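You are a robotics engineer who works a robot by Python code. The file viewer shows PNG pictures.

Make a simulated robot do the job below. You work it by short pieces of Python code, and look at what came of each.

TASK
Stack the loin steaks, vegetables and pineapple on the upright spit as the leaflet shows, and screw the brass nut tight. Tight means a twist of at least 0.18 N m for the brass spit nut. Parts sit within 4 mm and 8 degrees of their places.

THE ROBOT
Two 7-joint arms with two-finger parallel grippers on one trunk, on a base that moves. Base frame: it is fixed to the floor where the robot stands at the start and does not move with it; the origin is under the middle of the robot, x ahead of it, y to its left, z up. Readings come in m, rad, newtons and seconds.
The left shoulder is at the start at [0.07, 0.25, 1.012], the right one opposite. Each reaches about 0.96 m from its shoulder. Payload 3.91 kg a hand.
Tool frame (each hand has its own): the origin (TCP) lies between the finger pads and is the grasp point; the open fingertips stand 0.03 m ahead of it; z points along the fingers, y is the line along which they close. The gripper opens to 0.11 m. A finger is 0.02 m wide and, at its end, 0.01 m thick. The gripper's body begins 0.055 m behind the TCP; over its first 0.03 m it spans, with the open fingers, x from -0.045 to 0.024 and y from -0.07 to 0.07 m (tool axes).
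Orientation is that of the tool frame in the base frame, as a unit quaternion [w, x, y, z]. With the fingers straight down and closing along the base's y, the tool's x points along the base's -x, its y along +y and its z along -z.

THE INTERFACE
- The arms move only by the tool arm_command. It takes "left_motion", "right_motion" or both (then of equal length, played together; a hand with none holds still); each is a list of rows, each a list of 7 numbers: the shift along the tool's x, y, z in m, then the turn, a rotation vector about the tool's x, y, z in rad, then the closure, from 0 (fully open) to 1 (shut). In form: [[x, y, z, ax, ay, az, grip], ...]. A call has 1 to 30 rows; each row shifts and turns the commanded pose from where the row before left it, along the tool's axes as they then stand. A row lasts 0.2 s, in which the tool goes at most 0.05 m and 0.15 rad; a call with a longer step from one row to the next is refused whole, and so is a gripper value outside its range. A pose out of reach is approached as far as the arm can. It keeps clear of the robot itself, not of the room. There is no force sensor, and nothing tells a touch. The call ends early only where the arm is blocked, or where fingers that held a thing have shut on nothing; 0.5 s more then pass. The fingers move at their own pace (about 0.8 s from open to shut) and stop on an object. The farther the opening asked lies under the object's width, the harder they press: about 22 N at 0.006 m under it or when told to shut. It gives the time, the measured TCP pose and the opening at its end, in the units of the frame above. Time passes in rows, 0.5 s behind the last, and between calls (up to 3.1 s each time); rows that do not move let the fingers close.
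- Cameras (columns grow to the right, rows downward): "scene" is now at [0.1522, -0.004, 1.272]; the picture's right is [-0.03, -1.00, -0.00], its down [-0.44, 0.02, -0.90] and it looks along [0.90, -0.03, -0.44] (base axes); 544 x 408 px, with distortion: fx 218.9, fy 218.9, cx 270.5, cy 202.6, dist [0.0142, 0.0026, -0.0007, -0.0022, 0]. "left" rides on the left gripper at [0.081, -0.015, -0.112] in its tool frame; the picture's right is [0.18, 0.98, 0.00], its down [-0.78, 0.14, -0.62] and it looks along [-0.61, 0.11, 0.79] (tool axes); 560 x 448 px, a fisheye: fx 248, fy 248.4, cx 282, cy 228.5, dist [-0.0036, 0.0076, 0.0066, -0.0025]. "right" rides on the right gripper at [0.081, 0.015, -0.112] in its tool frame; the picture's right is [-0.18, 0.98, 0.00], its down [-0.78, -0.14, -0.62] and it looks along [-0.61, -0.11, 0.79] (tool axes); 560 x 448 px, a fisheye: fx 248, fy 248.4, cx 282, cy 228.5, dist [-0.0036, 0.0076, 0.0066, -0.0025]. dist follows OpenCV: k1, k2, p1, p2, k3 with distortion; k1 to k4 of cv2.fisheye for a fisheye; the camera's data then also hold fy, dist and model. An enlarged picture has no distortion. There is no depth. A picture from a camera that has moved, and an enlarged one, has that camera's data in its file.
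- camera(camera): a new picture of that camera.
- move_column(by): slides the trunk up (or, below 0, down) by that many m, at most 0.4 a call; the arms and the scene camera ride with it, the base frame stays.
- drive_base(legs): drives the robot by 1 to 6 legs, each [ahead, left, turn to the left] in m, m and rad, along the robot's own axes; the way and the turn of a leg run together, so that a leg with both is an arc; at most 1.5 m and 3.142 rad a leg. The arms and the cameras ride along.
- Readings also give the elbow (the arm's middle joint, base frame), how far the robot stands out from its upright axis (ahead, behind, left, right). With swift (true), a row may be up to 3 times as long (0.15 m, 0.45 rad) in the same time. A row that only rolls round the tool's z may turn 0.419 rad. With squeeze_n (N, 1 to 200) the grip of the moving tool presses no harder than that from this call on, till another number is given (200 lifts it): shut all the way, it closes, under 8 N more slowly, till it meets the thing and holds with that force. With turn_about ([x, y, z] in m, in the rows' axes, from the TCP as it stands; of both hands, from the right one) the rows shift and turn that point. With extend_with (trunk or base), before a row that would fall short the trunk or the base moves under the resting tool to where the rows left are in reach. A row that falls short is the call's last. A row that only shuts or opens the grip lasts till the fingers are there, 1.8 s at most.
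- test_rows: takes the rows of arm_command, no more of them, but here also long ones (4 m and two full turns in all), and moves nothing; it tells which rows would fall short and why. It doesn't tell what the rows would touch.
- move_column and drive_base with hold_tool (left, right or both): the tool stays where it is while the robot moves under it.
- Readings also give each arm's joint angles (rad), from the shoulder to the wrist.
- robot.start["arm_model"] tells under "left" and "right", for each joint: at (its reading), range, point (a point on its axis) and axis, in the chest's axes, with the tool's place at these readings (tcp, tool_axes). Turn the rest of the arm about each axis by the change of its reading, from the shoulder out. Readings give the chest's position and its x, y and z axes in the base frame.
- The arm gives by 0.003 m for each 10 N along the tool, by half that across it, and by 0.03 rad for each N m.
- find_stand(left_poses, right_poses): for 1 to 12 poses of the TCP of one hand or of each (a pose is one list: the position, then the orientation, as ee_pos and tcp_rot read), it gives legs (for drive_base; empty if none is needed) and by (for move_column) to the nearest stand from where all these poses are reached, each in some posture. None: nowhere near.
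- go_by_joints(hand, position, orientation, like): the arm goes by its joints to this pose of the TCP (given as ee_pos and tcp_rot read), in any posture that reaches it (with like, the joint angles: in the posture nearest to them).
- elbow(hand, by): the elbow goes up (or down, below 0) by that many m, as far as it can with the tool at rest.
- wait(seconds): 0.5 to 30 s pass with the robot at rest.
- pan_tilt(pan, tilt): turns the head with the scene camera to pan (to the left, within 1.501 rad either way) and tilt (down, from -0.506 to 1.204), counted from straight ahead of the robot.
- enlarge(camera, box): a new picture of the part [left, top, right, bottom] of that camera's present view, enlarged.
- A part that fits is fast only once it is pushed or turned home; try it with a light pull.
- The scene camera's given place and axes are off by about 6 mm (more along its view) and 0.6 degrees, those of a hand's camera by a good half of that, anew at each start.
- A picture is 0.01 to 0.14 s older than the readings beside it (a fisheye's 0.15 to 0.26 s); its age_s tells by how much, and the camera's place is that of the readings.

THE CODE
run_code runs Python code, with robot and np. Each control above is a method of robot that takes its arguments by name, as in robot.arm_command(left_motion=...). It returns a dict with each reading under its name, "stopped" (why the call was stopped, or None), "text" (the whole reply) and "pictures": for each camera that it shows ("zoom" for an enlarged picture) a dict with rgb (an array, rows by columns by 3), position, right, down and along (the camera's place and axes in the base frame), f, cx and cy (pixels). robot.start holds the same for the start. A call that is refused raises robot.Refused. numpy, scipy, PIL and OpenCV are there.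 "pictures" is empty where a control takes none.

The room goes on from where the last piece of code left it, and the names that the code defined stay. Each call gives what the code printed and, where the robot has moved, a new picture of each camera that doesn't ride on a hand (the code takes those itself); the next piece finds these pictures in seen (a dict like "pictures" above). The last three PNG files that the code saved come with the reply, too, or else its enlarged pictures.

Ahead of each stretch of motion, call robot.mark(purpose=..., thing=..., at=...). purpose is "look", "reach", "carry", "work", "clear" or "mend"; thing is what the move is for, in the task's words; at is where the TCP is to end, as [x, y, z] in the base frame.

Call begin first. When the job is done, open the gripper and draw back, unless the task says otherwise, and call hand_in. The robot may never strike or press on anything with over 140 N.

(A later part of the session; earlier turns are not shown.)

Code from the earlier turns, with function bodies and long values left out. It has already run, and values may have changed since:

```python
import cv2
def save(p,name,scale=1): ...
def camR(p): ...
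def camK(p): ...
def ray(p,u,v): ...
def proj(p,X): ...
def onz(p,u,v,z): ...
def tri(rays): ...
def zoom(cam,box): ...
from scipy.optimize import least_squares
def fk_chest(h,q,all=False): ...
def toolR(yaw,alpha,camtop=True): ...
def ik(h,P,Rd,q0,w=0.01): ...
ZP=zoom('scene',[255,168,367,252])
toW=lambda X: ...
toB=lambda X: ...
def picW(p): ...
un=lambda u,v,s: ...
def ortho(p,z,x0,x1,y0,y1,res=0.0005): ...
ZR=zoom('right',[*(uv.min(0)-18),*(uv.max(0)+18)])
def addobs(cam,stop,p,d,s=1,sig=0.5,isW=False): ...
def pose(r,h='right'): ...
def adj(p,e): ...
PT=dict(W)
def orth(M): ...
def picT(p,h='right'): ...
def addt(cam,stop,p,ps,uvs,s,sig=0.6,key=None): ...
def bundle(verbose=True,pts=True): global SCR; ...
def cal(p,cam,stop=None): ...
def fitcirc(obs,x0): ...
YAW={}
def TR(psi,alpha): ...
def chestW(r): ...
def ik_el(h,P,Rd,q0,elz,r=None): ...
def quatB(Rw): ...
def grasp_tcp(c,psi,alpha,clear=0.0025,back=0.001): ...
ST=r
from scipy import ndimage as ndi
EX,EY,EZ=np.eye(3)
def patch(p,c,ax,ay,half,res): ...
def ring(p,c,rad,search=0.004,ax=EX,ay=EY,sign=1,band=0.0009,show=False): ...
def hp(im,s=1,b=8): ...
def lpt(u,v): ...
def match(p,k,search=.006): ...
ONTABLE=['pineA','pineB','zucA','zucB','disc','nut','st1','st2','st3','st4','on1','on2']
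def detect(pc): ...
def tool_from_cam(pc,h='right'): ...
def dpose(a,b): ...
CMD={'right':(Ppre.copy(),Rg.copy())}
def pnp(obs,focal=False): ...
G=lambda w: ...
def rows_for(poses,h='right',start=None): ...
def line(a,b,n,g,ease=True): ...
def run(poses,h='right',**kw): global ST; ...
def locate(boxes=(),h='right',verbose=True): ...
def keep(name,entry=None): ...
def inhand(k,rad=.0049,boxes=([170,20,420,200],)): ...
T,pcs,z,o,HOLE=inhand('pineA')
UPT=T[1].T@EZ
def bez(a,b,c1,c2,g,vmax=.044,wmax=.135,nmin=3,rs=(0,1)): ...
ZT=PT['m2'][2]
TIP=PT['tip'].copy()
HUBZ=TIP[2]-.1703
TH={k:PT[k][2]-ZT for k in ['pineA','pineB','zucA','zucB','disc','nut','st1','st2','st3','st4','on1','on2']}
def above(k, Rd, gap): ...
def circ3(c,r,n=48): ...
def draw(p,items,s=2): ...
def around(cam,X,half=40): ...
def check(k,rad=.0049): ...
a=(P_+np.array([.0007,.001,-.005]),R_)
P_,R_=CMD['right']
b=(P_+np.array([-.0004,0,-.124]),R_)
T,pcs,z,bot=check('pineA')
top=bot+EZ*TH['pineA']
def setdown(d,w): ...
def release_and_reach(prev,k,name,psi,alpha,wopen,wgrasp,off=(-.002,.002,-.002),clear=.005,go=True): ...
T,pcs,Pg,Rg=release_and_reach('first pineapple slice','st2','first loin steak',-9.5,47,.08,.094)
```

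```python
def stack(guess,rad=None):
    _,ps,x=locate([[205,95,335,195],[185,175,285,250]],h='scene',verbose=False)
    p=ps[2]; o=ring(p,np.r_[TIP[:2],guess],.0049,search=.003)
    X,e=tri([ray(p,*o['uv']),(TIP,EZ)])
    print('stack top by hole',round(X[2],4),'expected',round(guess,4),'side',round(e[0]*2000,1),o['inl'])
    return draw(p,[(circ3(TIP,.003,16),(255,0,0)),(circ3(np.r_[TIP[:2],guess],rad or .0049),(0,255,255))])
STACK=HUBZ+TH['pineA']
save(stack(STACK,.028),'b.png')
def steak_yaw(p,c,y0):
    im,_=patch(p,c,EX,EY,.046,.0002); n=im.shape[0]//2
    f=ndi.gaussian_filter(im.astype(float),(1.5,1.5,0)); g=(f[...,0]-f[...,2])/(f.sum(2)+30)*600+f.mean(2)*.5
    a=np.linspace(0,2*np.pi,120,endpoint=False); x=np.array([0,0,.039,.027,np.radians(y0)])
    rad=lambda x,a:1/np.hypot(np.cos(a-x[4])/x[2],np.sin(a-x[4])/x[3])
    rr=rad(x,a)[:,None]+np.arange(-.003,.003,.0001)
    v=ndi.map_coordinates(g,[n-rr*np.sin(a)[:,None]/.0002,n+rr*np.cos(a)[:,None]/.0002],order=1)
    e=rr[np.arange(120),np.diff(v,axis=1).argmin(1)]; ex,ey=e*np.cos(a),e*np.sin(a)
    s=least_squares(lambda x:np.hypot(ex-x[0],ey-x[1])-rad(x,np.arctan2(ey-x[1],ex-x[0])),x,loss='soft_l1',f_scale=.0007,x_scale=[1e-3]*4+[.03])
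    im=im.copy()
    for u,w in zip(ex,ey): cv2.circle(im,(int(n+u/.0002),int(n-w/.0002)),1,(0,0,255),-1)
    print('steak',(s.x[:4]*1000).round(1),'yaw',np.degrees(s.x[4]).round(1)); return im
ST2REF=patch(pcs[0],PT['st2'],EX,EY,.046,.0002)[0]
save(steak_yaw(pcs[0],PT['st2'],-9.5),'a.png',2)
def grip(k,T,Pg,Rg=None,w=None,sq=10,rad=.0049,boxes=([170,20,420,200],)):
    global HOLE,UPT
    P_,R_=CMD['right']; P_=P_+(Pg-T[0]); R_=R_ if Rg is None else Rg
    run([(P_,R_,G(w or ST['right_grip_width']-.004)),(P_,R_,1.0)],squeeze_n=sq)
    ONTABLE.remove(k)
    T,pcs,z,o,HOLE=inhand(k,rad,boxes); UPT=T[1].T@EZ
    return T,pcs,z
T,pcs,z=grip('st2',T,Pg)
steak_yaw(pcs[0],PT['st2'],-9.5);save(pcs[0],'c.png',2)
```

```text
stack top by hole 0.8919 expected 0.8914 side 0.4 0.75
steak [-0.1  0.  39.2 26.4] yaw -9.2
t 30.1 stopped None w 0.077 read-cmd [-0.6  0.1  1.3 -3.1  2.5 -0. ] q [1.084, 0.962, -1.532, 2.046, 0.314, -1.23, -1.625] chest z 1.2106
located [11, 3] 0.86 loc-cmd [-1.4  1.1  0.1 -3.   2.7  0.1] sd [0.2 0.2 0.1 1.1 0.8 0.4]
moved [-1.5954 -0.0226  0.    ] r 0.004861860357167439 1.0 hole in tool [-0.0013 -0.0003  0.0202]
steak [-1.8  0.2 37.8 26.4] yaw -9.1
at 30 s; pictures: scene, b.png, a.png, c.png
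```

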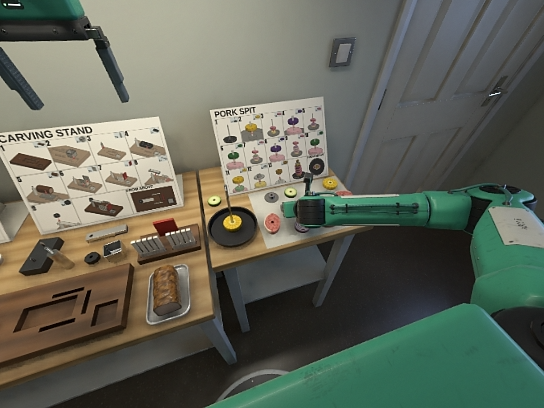

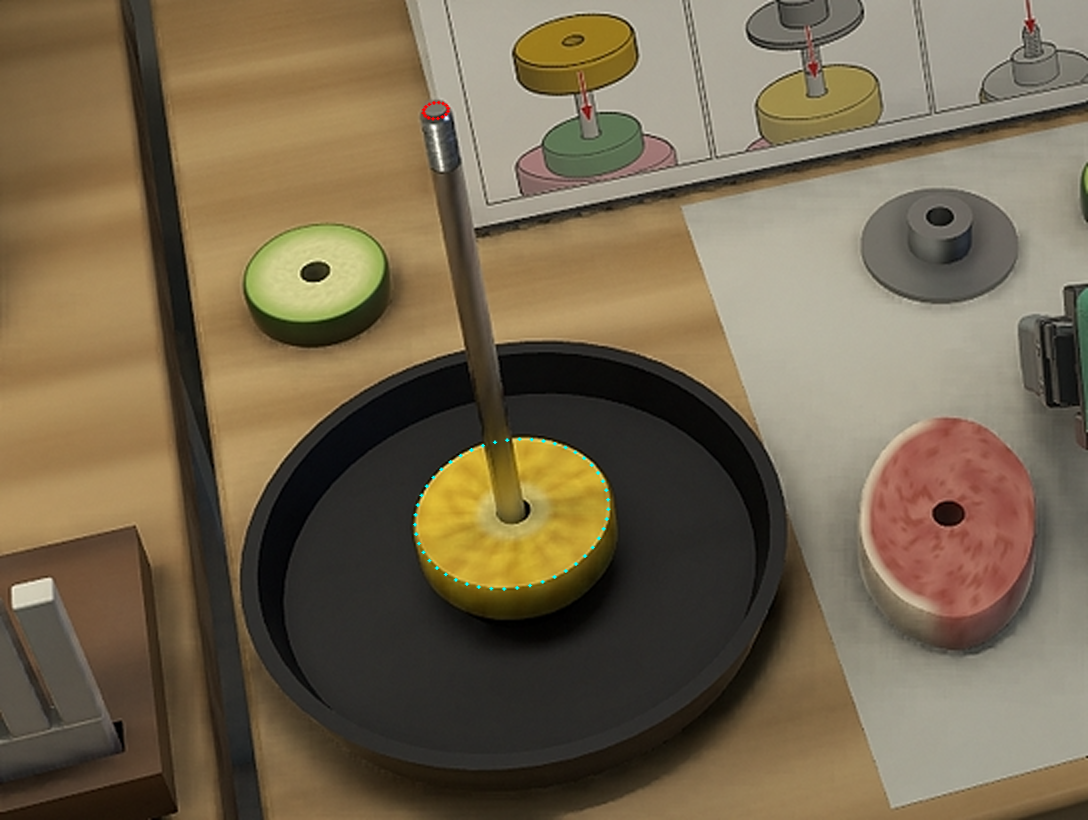

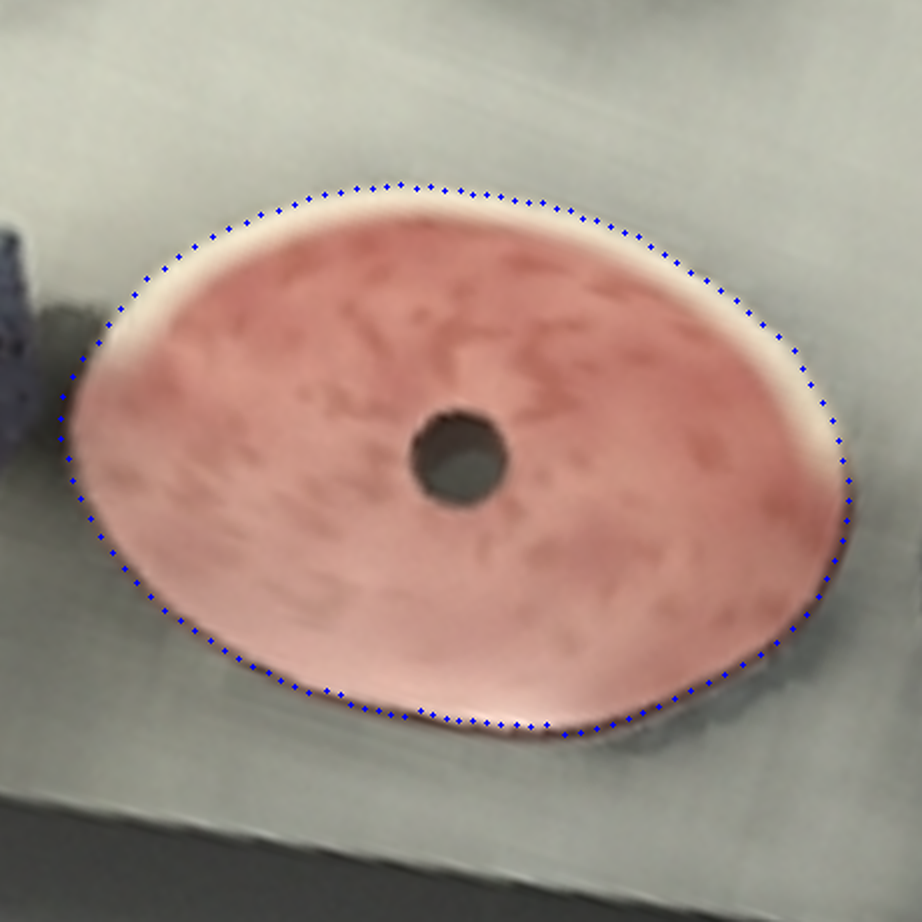

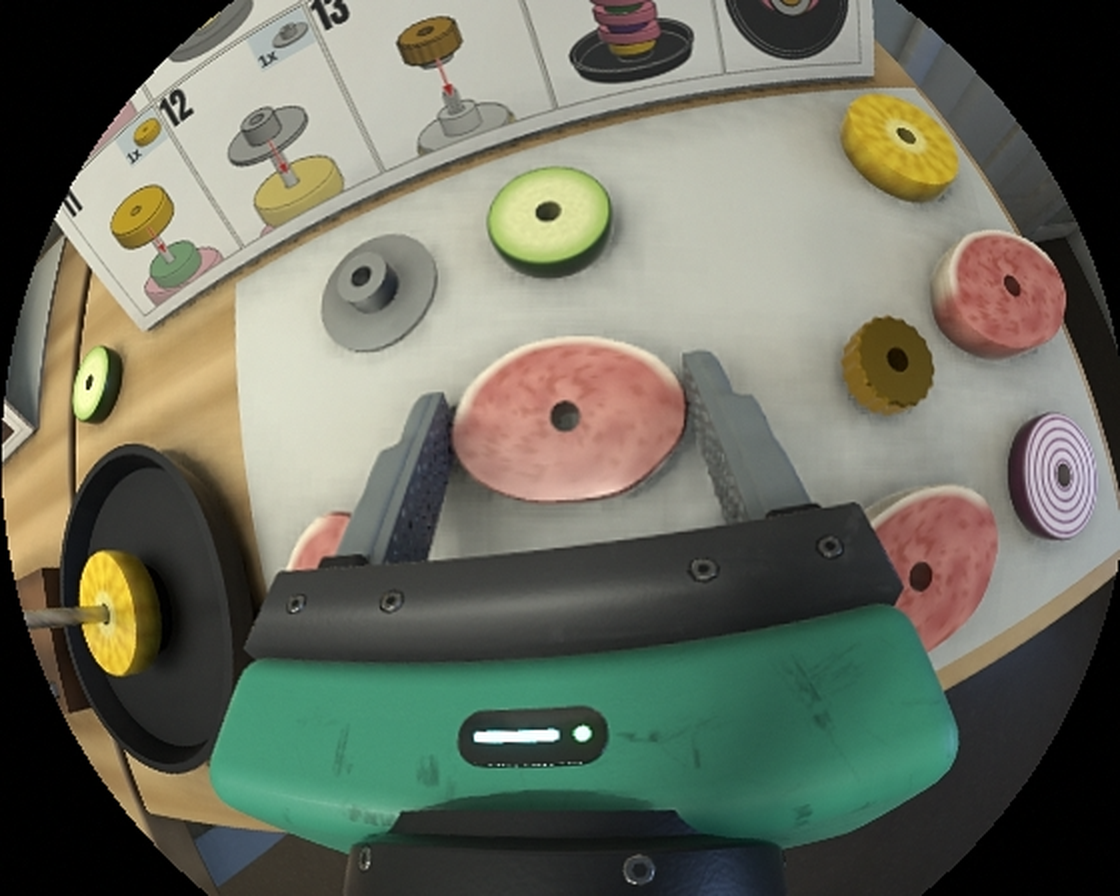

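```python
def carry(k,name,psi,alpha,off=(-.0022,.0004,.0005),gap=.007,rad=.0049,rs=(.08,.85),c2=(.06,0,.07)):
    Rp=TR(psi,alpha); goal=(above(k,Rp,gap)-np.array(off),Rp)
    path=bez(CMD['right'],goal,[0,0,.17],c2,1.0,rs=rs)
    t=robot.test_rows(right_motion=rows_for(path))['text']
    if 'every row' not in t: print(t); return
    robot.mark(purpose='carry',thing=name,at=toB(goal[0]-EZ*(gap+TIP[2]-STACK)).tolist())
    run(path)
    T,pcs,z,bot=check(k,rad)
    save(pcs[0],'a.png',1.5);save(draw(z,[(circ3(TIP,.003),(255,0,0)),(circ3(bot,rad),(0,255,255))])[300:820,300:820],'b.png',1.5)
    return bot
bot=carry('st2','first loin steak',-.3,47)
```

```text
t 33.7 stopped None w 0.0761 read-cmd [-0.9 -0.4  0.  -2.6  4.8  0.2] q [1.438, 0.487, -1.415, 2.105, 0.686, -1.689, -1.644] chest z 1.2111
located [18, 9, 1] 1.29 loc-cmd [-2.4 -0.1  0.2 -3.5  7.3  2.1] sd [0.4 0.6 0.3 1.5 0.9 0.7]
slip [-0.   0.2  0. ] r 4.76 0.8055555555555556 underside - tip [-0.38 -0.33  6.61]
at 34 s; pictures: scene, a.png, b.png
```

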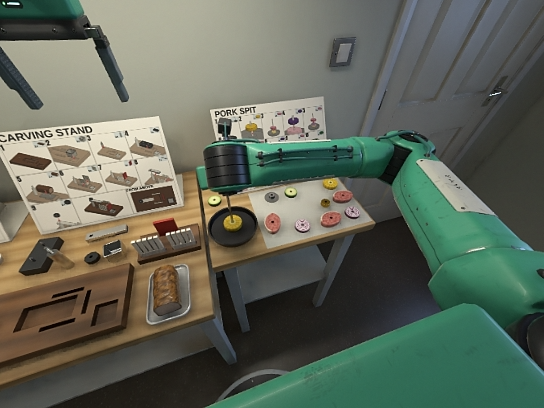

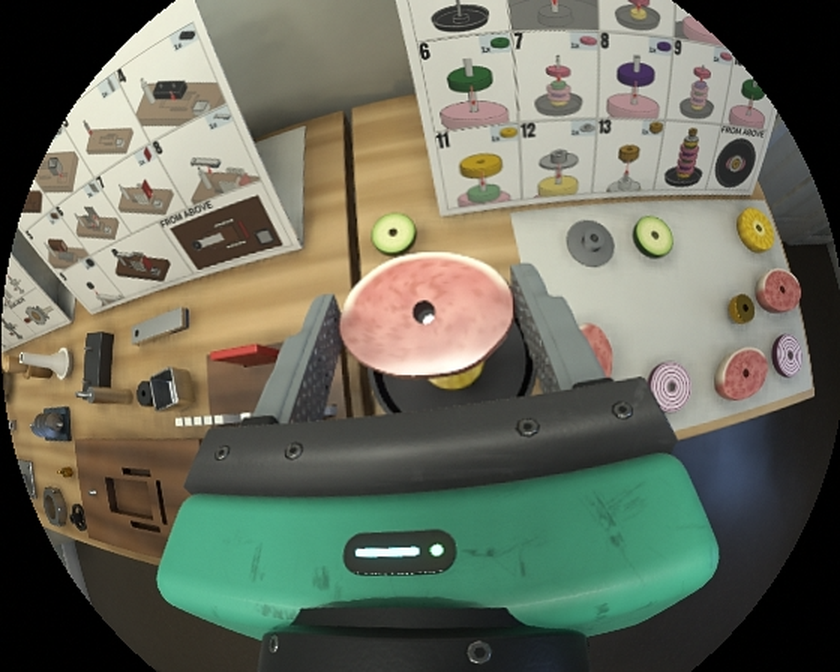

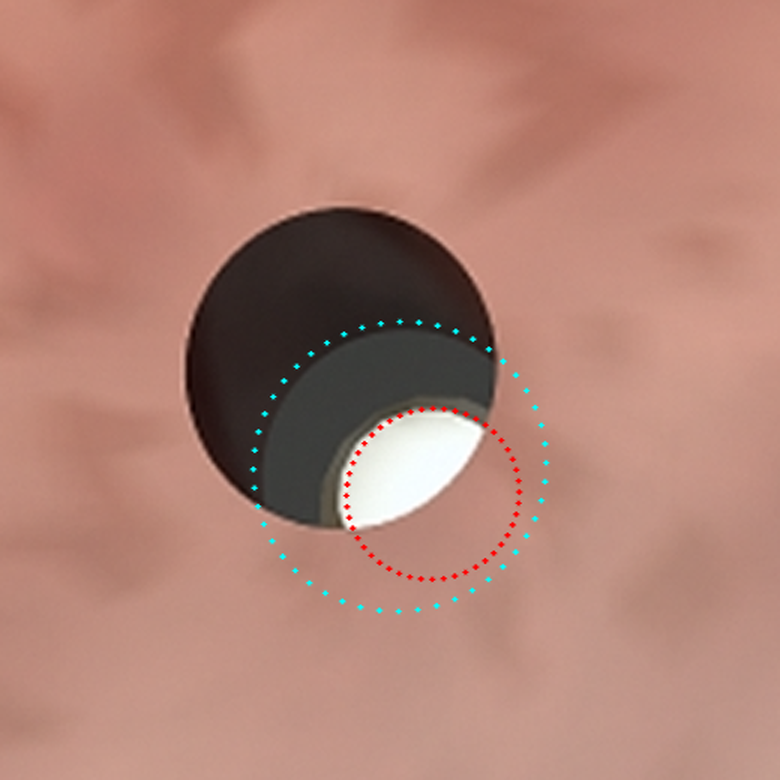

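```python
def thread(k,bot,bias=(-.0005,.0001),drift=(-.0005,0),rad=.0049):
    global STACK
    P_,R_=CMD['right']; d=TIP-bot
    a=(P_+np.array([d[0]+bias[0],d[1]+bias[1],d[2]+.003]),R_)
    dep=min(.028,TIP[2]-STACK-.004)
    b=(a[0]-EZ*(dep+.003),R_)
    run([(a[0],R_,1.0)]+line(a,b,4,1.0))
    T,pcs,z,bot=check(k,rad)
    top=bot+EZ*TH[k]
    save(draw(z,[(circ3(TIP,.003),(255,0,0)),(circ3(np.r_[TIP[:2],top[2]],.004),(0,255,0))])[300:820,300:820],'b.png',1.5)
    e=bot-TIP
    if np.abs(e[:2]).max()>.0016 or abs(e[2]+dep)>.004 or ST['stopped']: print('HALT');return False
    dz=STACK-(b[0][2]-P_[2]-d[2]+TIP[2]+bot[2])/2
    fr=min(1,-dz/.12)
    c=(b[0]+np.array([-e[0]*.7+drift[0]*fr,-e[1]*.7+drift[1]*fr,dz+.0006]),R_)
    run(line(b,c,max(2,int(np.ceil(-dz/.016))+1),1.0))
    T,pcs,x=locate([[280,30,440,190]])
    u=T[0]+T[1]@(HOLE-UPT*TH[k]); print('underside - seat',((u-np.r_[TIP[:2],STACK])*1000).round(1))
    save(pcs[0],'a.png',1.5); save(around('left',np.r_[TIP[:2],STACK+.03],45),'c.png',1.5)
    STACK+=TH[k]
    return True
thread('st2',bot)
```

```text
t 35.1 stopped None w 0.0761 read-cmd [-0.3  0.6  0.3 -2.6  4.8  0.2] q [1.388, 0.492, -1.463, 2.1, 0.616, -1.651, -1.623] chest z 1.2111
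located [13, 7, 1] 1.24 loc-cmd [-1.3 -0.   0.9 -4.4  7.3  2. ] sd [0.4 0.5 0.3 1.5 1.  0.6]
slip [-0.02 -0.03  0.  ] r 4.83 0.7638888888888888 underside - tip [  0.6   -0.1  -27.29]
t 37.4 stopped None w 0.0761 read-cmd [-0.1  0.2  1.   0.2  4.7  3.1] q [1.211, 0.487, -1.614, 2.007, 0.367, -1.51, -1.548] chest z 1.2111
located [6, 2] 0.85 loc-cmd [-1.   0.8  4.3 -5.4  5.4  1.3] sd [0.5 0.6 0.3 2.  1.5 1.5]
underside - seat [-0.   0.8  4.3]
at 37 s; pictures: scene, b.png, a.png, c.png
```

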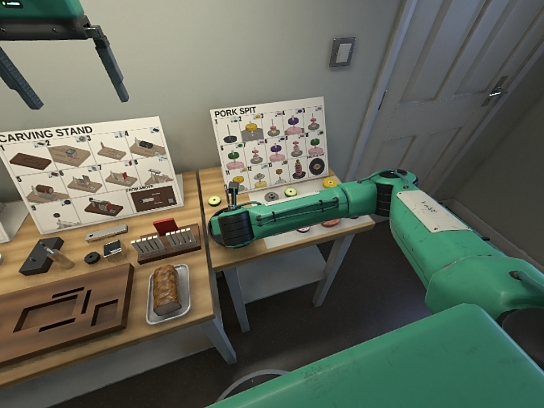

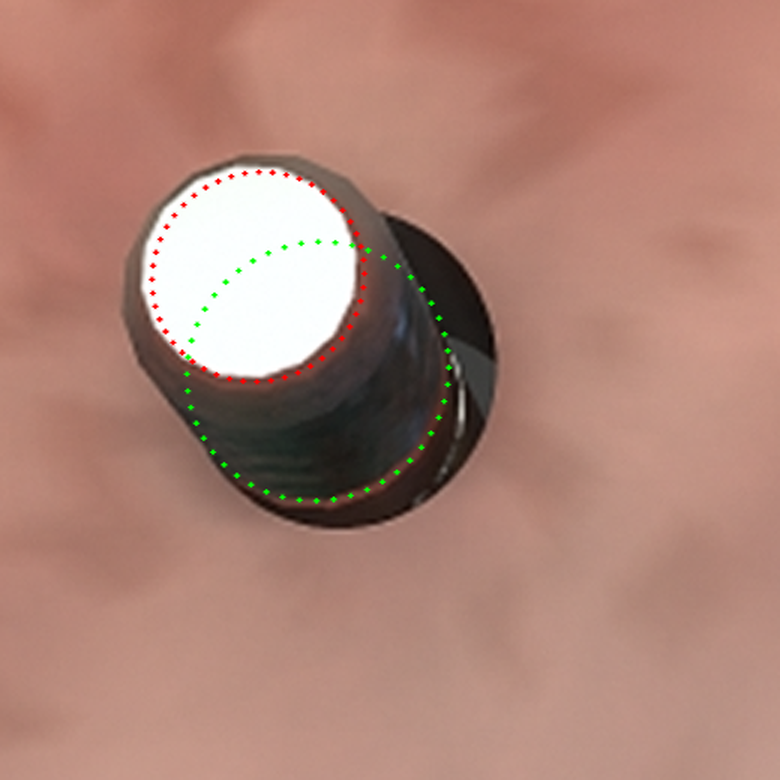

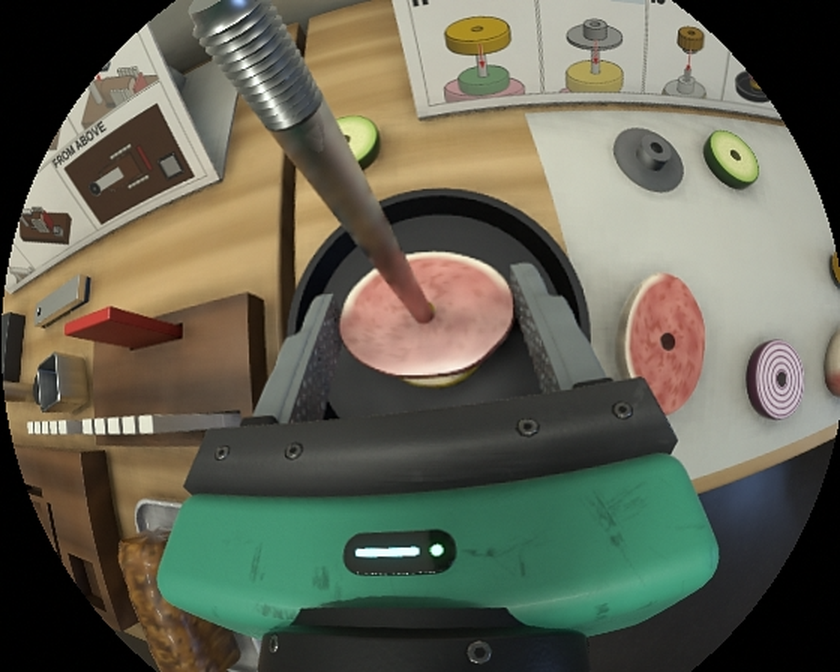

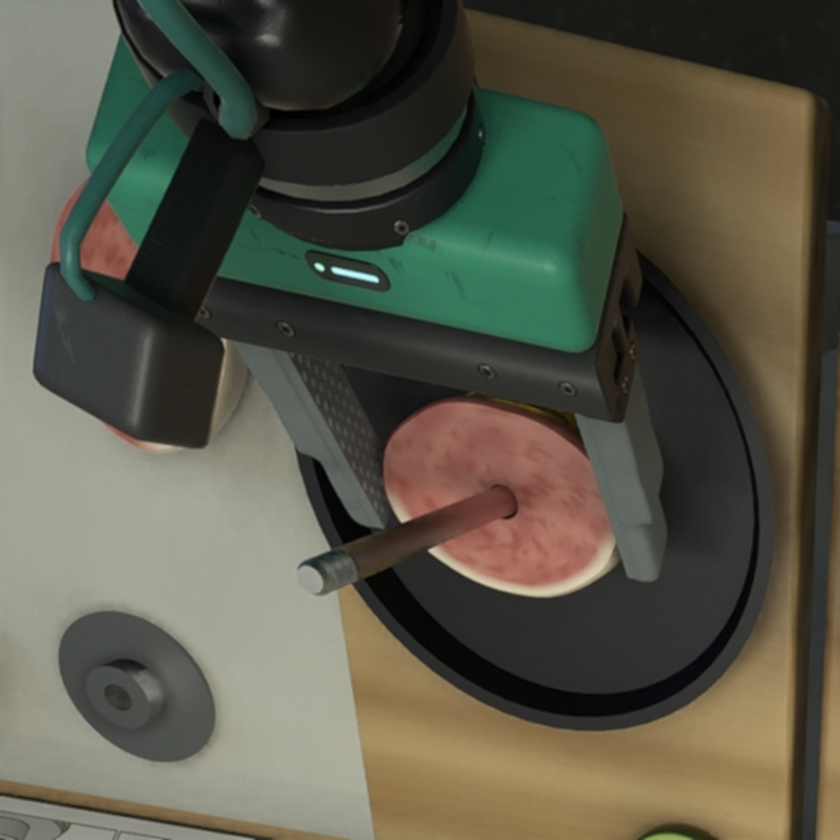

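```python
T,pcs,x=locate([[280,30,440,190],[400,70,550,300]])
u=T[0]+T[1]@(HOLE-UPT*TH['st2']); print('underside - seat',((u-np.r_[TIP[:2],STACK-TH['st2']])*1000).round(1))
zt=adj(cal(zoom('right',[115,0,235,110]),'right'),x)
v=TIP-zt['position'];v[2]=0;v/=np.linalg.norm(v); ax=np.cross(v,EZ)
im,_=patch(pcs[0],TIP-EZ*.011-v*.002,ax,EZ,.014,.00004);save(im,'a.png');save(zt,'b.png',1.5)
zl_=around('left',np.r_[TIP[:2],STACK],45)
_,pl,xl=locate([[60,150,200,250],[90,90,220,190]],h='left')
zl_=adj(cal(zl_,'left'),xl); o=ring(zl_,np.r_[TIP[:2],STACK],.0049);print(tri([ray(zl_,*o['uv']),(TIP,EZ)]),STACK,o['inl'])
save(draw(zl_,[(circ3(TIP,.003,16),(255,0,0)),(circ3(np.r_[TIP[:2],STACK],.0049,20),(0,255,255))]),'c.png')
```

```text
located [6, 2, 11] 0.79 loc-cmd [-0.8  0.6  4.1 -3.9  6.6  2.4] sd [0.2 0.2 0.1 0.7 0.6 0.7]
underside - seat [0.2 0.7 4.2]
located [0, 24, 15] 1.48 loc-cmd  sd [0.2 0.4 0.3 0.5 0.5 0.4]
(array([0.721 , 0.6368, 0.9138]), [0.0003258483402890468, 0.00032584834028900216]) 0.9067802326512667 0.75
at 37 s; pictures: a.png, b.png, c.png
```

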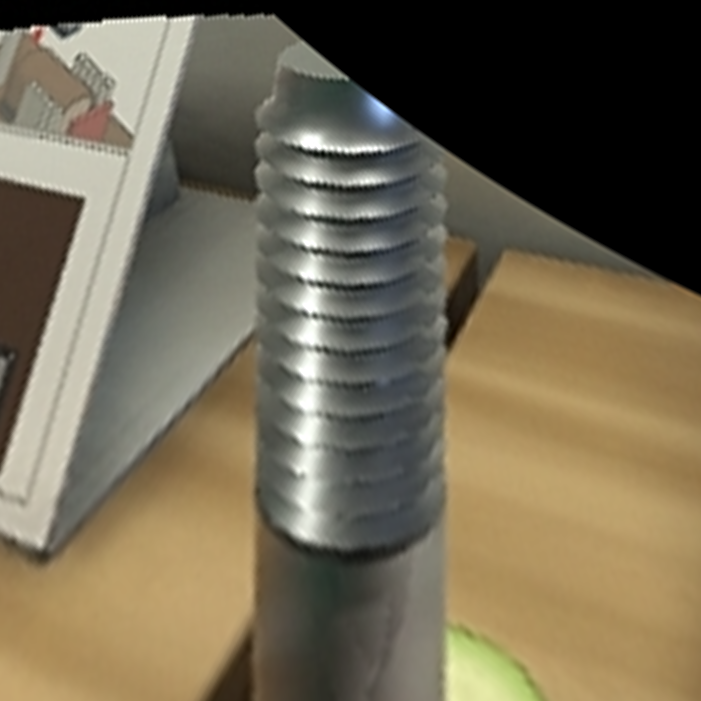

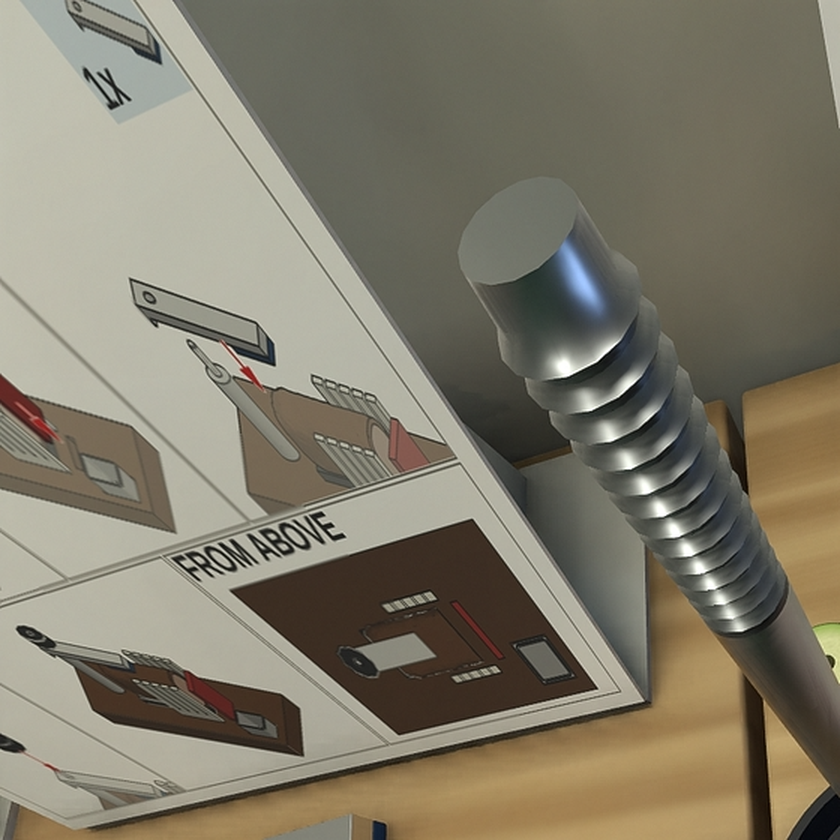

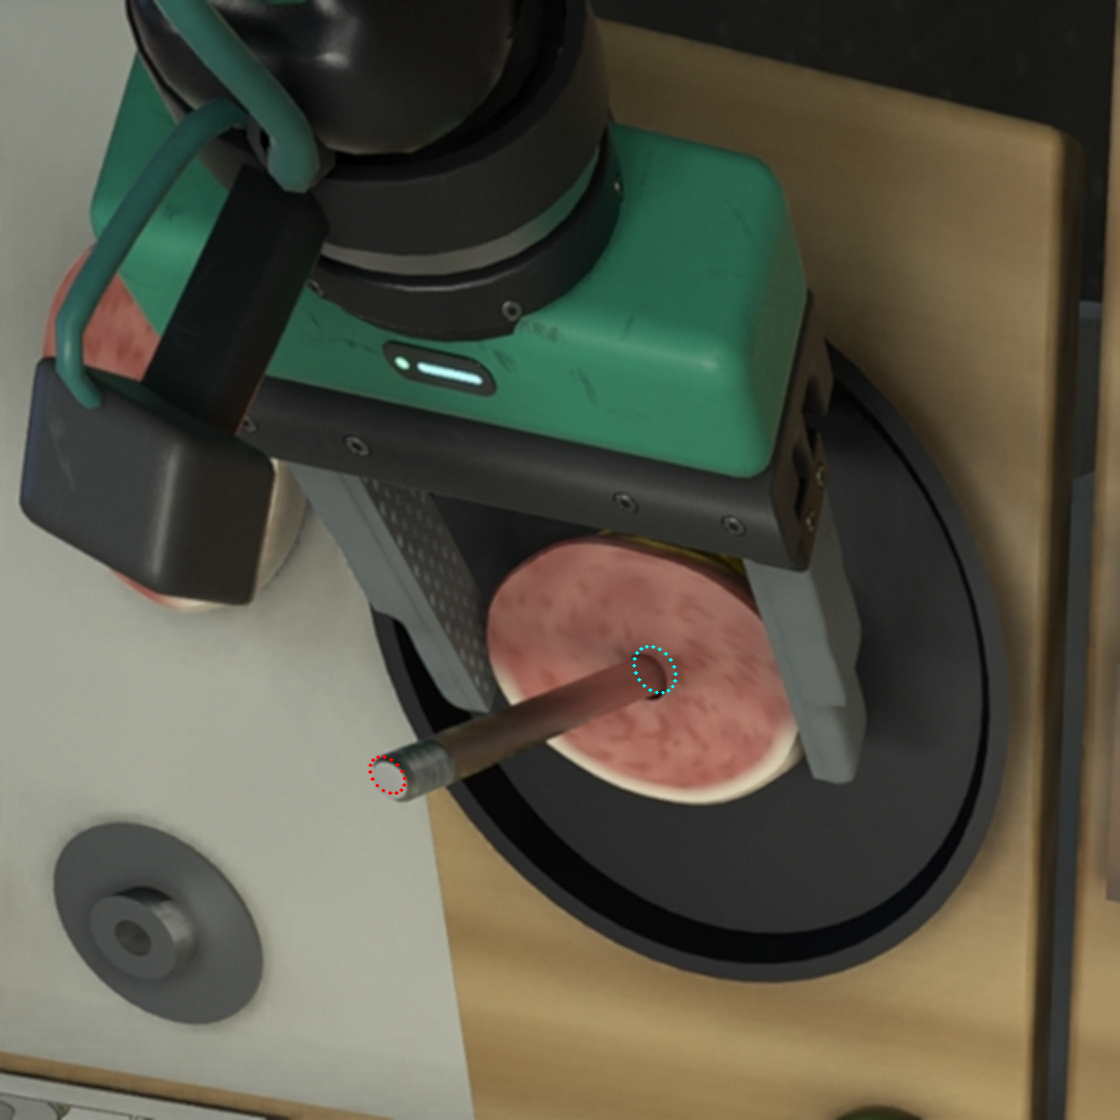

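```python
LOWB=[[280,30,440,190],[400,70,550,300]]
def seat(k):
    T,pcs,x=locate(LOWB)
    u=T[0]+T[1]@(HOLE-UPT*TH[k])-np.r_[TIP[:2],STACK-TH[k]]; print('underside - seat',(u*1000).round(1)); return u
setdown([0,-.0004,-.0038],None); u=seat('st2')
if u[2]<.002:
    T,pcs,Pg,Rg=release_and_reach('first loin steak','on1','first onion slice',0,47,.095,.074,off=(-.001,.001,-.001),clear=.004)
    save(pcs[0],'a.png',1.5); save(stack(STACK),'b.png')
```

```text
t 37.9 stopped None w 0.0761 read-cmd [-0.2  0.3  4.8  8.7  3.7  1.6] q [1.208, 0.487, -1.618, 2.009, 0.354, -1.508, -1.545] chest z 1.2132
located [6, 2, 11] 0.84 loc-cmd [-1.3  0.9  4.8  0.1  6.4  3.2] sd [0.2 0.2 0.1 0.6 0.5 0.7]
underside - seat [-0.3  0.7  1.2]
t 38.7 stopped None w 0.0949 read-cmd [ 0.2 -0.4  0.3  1.3 -1.8  0.2] q [1.206, 0.485, -1.621, 2.005, 0.36, -1.51, -1.546] chest z 1.2129
t 41.3 stopped None w 0.0754 read-cmd [ 1.5 -0.6  0.7 -4.   1.7 -2.4] q [1.101, 1.117, -1.667, 2.272, 0.211, -1.15, -1.614] chest z 1.2098
located [8, 6] 0.92 loc-cmd [ 1.6  0.5 -0.9 -3.6  4.3  0.4] sd [0.2 0.1 0.1 0.8 0.7 0.4]
tool-goal [ 2.6 -0.5  2.1 -3.6  4.3  0.4]
stack top by hole 0.9093 expected 0.9068 side 0.5 0.7638888888888888
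at 41 s; pictures: scene, a.png, b.png
```

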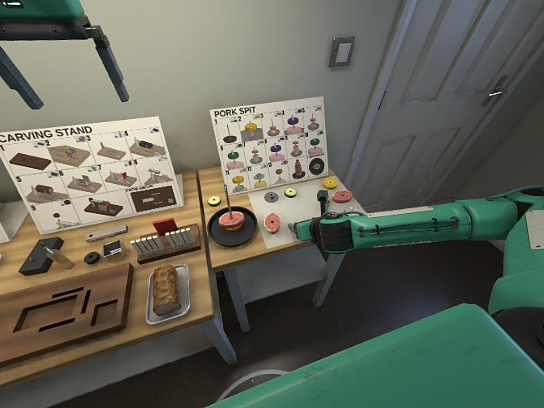

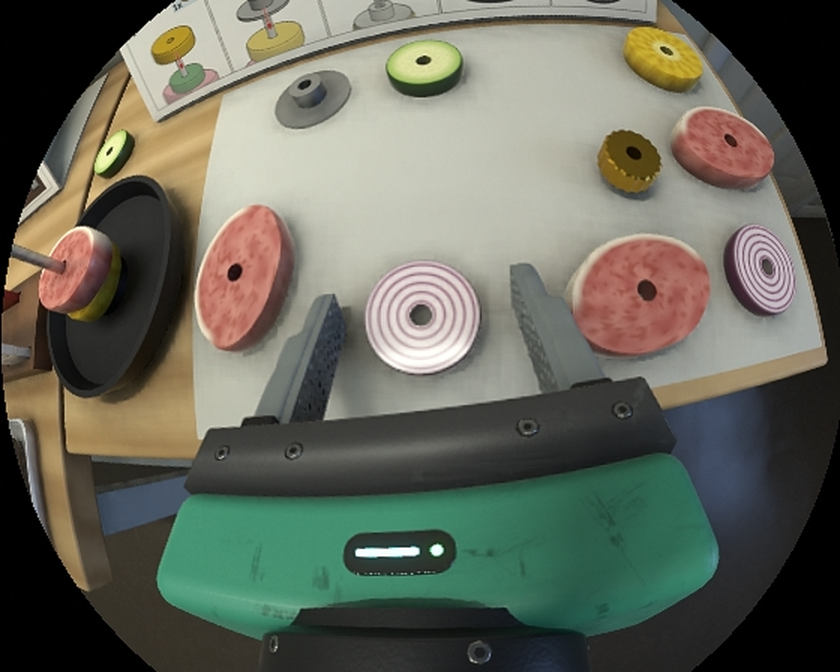

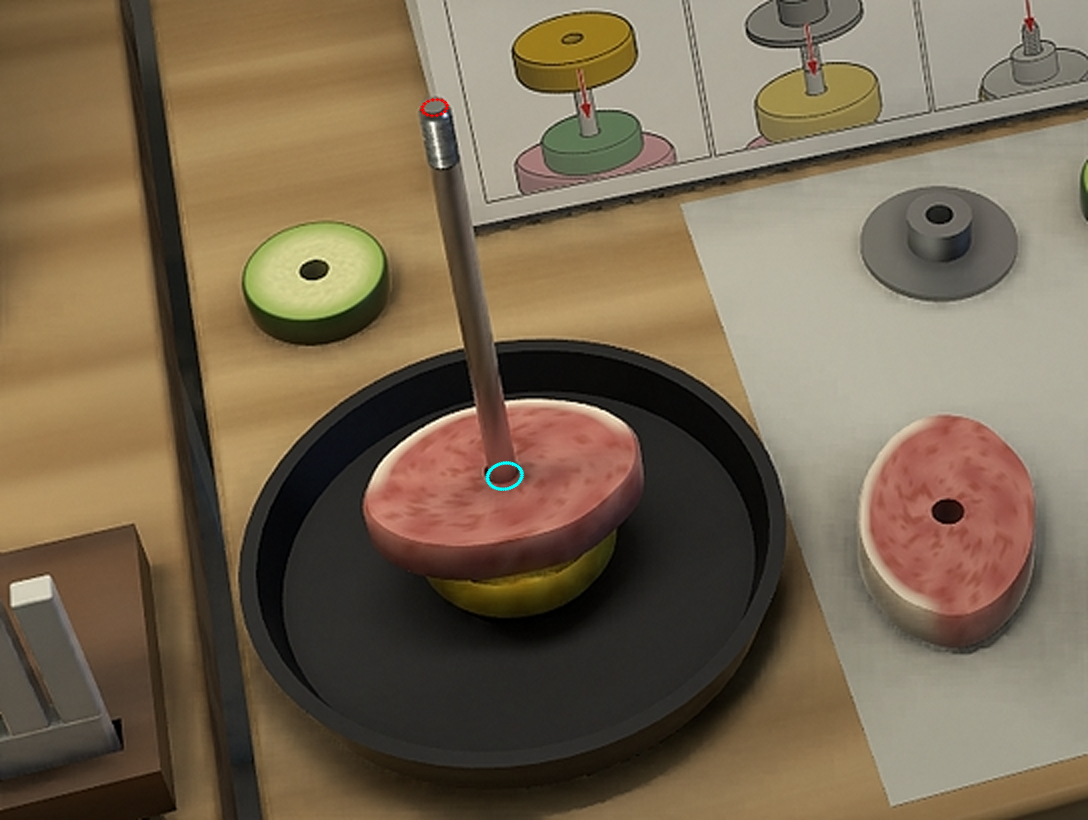

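```python
for k in TH: TH[k]+=.0006
ZT-=.0006; STACK=HUBZ+TH['pineA']+TH['st2']; print(STACK)
def run(poses,h='right',settle=True,**kw):
    global ST
    rows=rows_for(poses,h)
    if settle and np.abs(rows[-1][:6]).max()>1e-6: rows.append([0,0,0,0,0,0,rows[-1][6]])
    r=robot.arm_command(**{h+'_motion':rows},**kw); ST=r
    CMD[h]=(poses[-1][0].copy(),poses[-1][1].copy())
    print('t',r['clock'],'stopped',r['stopped'],'w',r[h+'_grip_width'],'read-cmd',dpose(pose(r,h),CMD[h]),'q',r[h+'_joint angles'],'chest z',r['chest position'][2])
    if r['stopped']: raise RuntimeError(r['text'])
    return r
_,ps,x=locate([[205,95,335,195],[185,175,285,250]],h='scene',verbose=False)
steak_yaw(ps[2],np.r_[TIP[:2],STACK],0)
Pg,Rg=grasp_tcp(PT['on1'],0,47,clear=.003)
T,pcs,z=grip('on1',(T[0]+np.array([-.001,0,-.001]),T[1]),Pg)
bot=carry('on1','first onion slice',0,47,off=(-.0013,.0002,0))
```

```text
0.9079802326512668
steak [-0.1  0.8 40.1 26.7] yaw -0.1
t 43.4 stopped None w 0.0494 read-cmd [ 1.5  0.5 -0.7 -3.7  2.4 -4.1] q [1.101, 1.114, -1.663, 2.269, 0.213, -1.152, -1.614] chest z 1.2098
located [8, 5] 0.81 loc-cmd [ 1.4  0.6 -0.7 -4.2  6.   0.2] sd [0.2 0.1 0.1 0.8 0.9 0.4]
moved [0.3679 0.2162 0.    ] r 0.004862223128741337 0.9861111111111112 hole in tool [-0.0056 -0.0003  0.0248]
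t 46.3 stopped None w 0.0494 read-cmd [-1.  -0.2 -0.4 -3.7  2.4 -4.1] q [1.513, 0.494, -1.491, 2.103, 0.73, -1.644, -1.595] chest z 1.2105
located [16, 9, 1] 1.22 loc-cmd [-1.5  0.1 -0.9 -2.3  5.8 -1. ] sd [0.4 0.5 0.3 1.4 0.9 0.6]
slip [-0.02  0.18  0.  ] r 4.79 0.8194444444444444 underside - tip [-0.35  0.04  6.02]
at 46 s; pictures: scene, a.png, b.png
```

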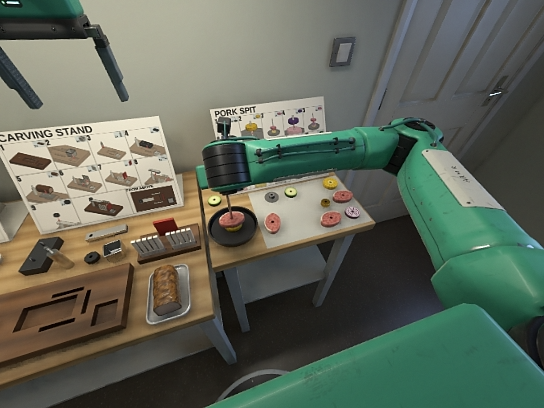

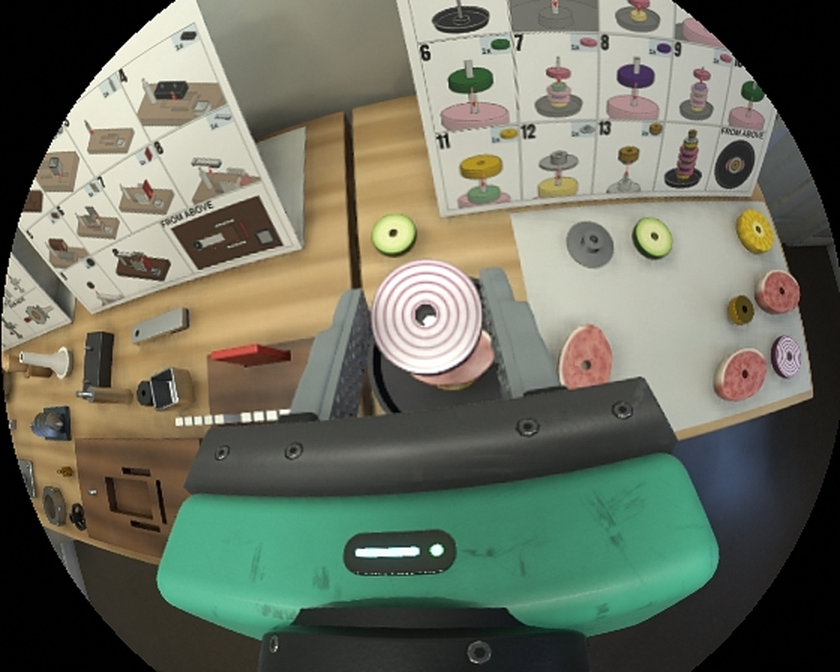

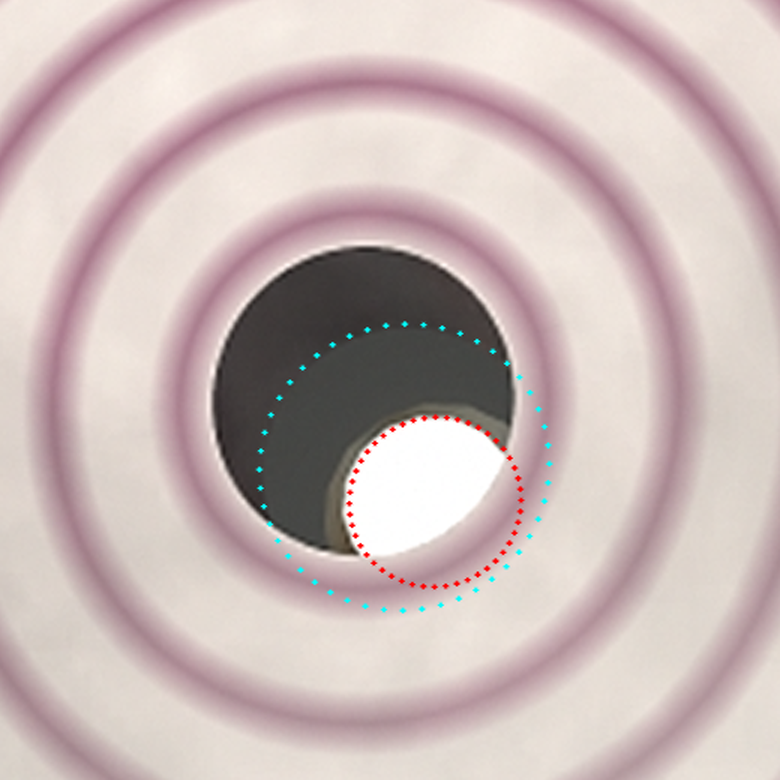

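```python
thread('on1',bot,bias=(-.0004,0),drift=(-.0002,-.0003))
```

```text
t 47.7 stopped None w 0.0494 read-cmd [ 0.2  0.2 -1.2 -3.7  2.4 -4.1] q [1.463, 0.497, -1.536, 2.1, 0.656, -1.613, -1.573] chest z 1.2105
located [15, 7, 1] 1.24 loc-cmd [-0.4  0.5 -1.6 -4.3  6.6 -0.5] sd [0.3 0.5 0.3 1.5 0.9 0.6]
slip [-0.08  0.02  0.  ] r 4.89 0.6388888888888888 underside - tip [  0.59   0.18 -28.71]
t 49.9 stopped None w 0.0494 read-cmd [-0.7  1.   0.3 -3.7  2.4 -4.1] q [1.304, 0.489, -1.669, 2.035, 0.433, -1.506, -1.501] chest z 1.2105
located [6, 3] 0.98 loc-cmd [-1.2  0.5 -0.3 -5.4  5.3 -0.1] sd [0.6 0.7 0.4 2.4 1.8 1.9]
underside - seat [-0.7 -0.2  1.5]
at 50 s; pictures: scene, b.png, a.png, c.png
```

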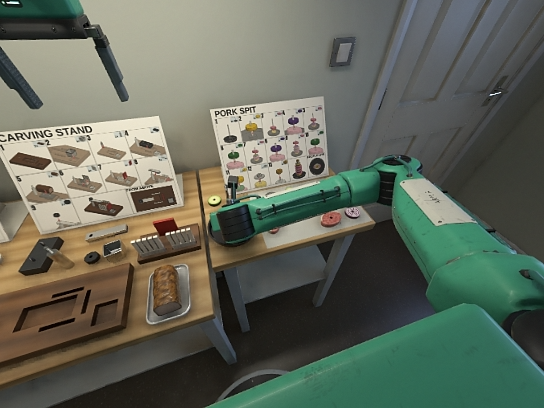

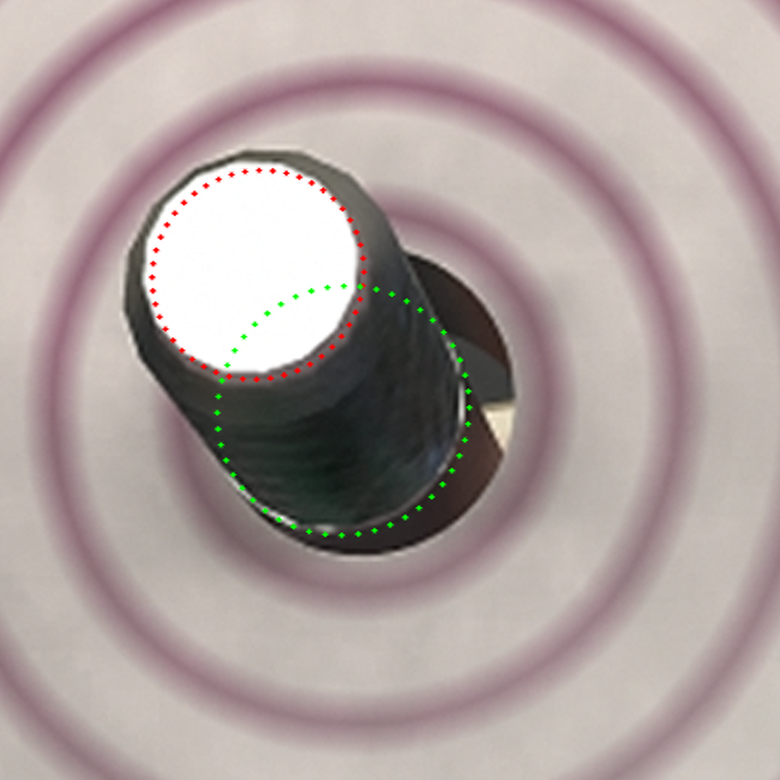

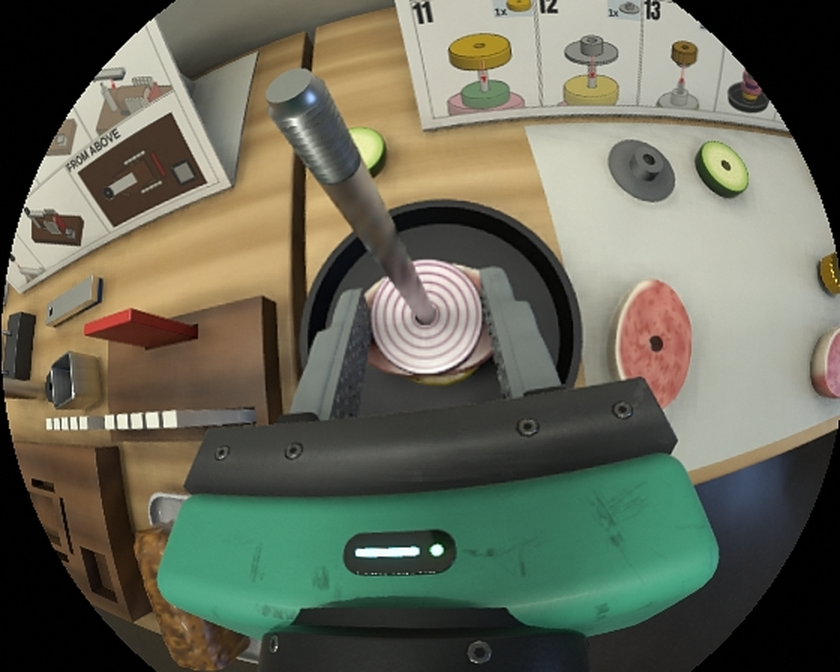

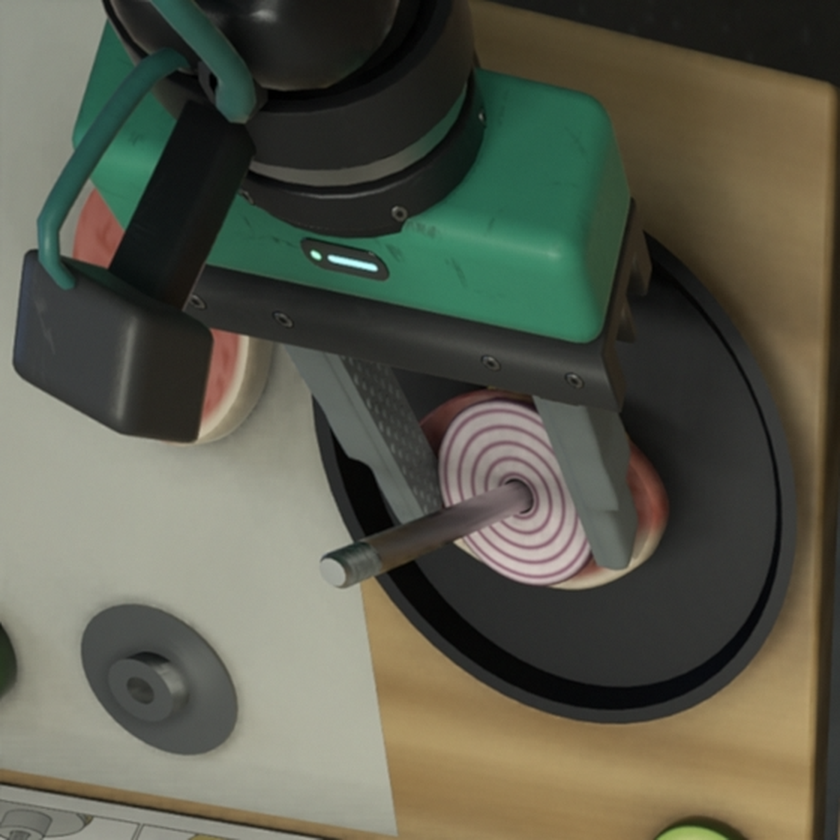

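```python
zp=cal(ZP,'scene','s1'); zr=cal(ZR,'right','r1')
def rpatch(p,c,yaw):
    a=np.radians(yaw); ax=np.array([np.cos(a),np.sin(a),0]); im=patch(p,c,ax,np.cross(EZ,ax),.04,.0004)[0]
    return hp(im,1,5)
yy,xx=np.mgrid[-100:101,-100:101]*.0004; MS=((xx/.031)**2+(yy/.018)**2<1)&(np.hypot(xx,yy)>.009)
REF=rpatch(zp,PT['st2'],-9.2)
def tex_yaw(p,c,y0):
    ys=np.arange(y0-12,y0+12,.25); cc=[np.corrcoef(REF[MS],rpatch(p,c,y)[MS])[0,1] for y in ys]; return ys[np.argmax(cc)].round(1),round(max(cc),2)
for k in ['st1','st3','st4']:
    print(k,tex_yaw(zp,PT[k],YAW[k]),tex_yaw(zr,PT[k],YAW[k])); steak_yaw(zr,PT[k],YAW[k]); YAW[k]=tex_yaw(zp,PT[k],YAW[k])[0]
assert abs(YAW['st3']-14.5)<3
T,pcs,Pg,Rg=release_and_reach('first onion slice','st3','second loin steak',YAW['st3'],47,.075,.091,off=(.001,.001,-.001),clear=.004)
save(pcs[0],'a.png',1.5); save(stack(STACK,.025),'b.png')
```

```text
st1 (np.float64(73.4), np.float64(0.96)) (np.float64(73.1), np.float64(0.96))
steak [ 0.3 -0.6 39.2 26.8] yaw 73.8
st3 (np.float64(13.0), np.float64(0.97)) (np.float64(12.8), np.float64(0.97))
steak [-0.6 -0.6 39.6 26.6] yaw 13.7
st4 (np.float64(1.8), np.float64(0.98)) (np.float64(1.8), np.float64(0.96))
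steak [-0.9 -1.  40.6 26.6] yaw 4.8
t 50.5 stopped None w 0.0751 read-cmd [-1.1  1.   0.4 -3.7  2.4 -4.1] q [1.304, 0.487, -1.669, 2.033, 0.435, -1.508, -1.501] chest z 1.2105
t 54.4 stopped None w 0.0911 read-cmd [ 0.   0.   0.6  2.1 -1.6 -0.6] q [1.204, 1.421, -1.768, 2.18, 0.335, -0.609, -1.946] chest z 1.2085
located [6, 6] 0.8 loc-cmd [ 1.6  0.5 -0.9 -0.6  0.6  1. ] sd [0.1 0.1 0.2 0.9 0.7 0.5]
tool-goal [ 0.6 -0.5  2.1 -0.6  0.6  1. ]
stack top by hole 0.9186 expected 0.9189 side 0.2 0.8333333333333334
at 54 s; pictures: scene, a.png, b.png
```

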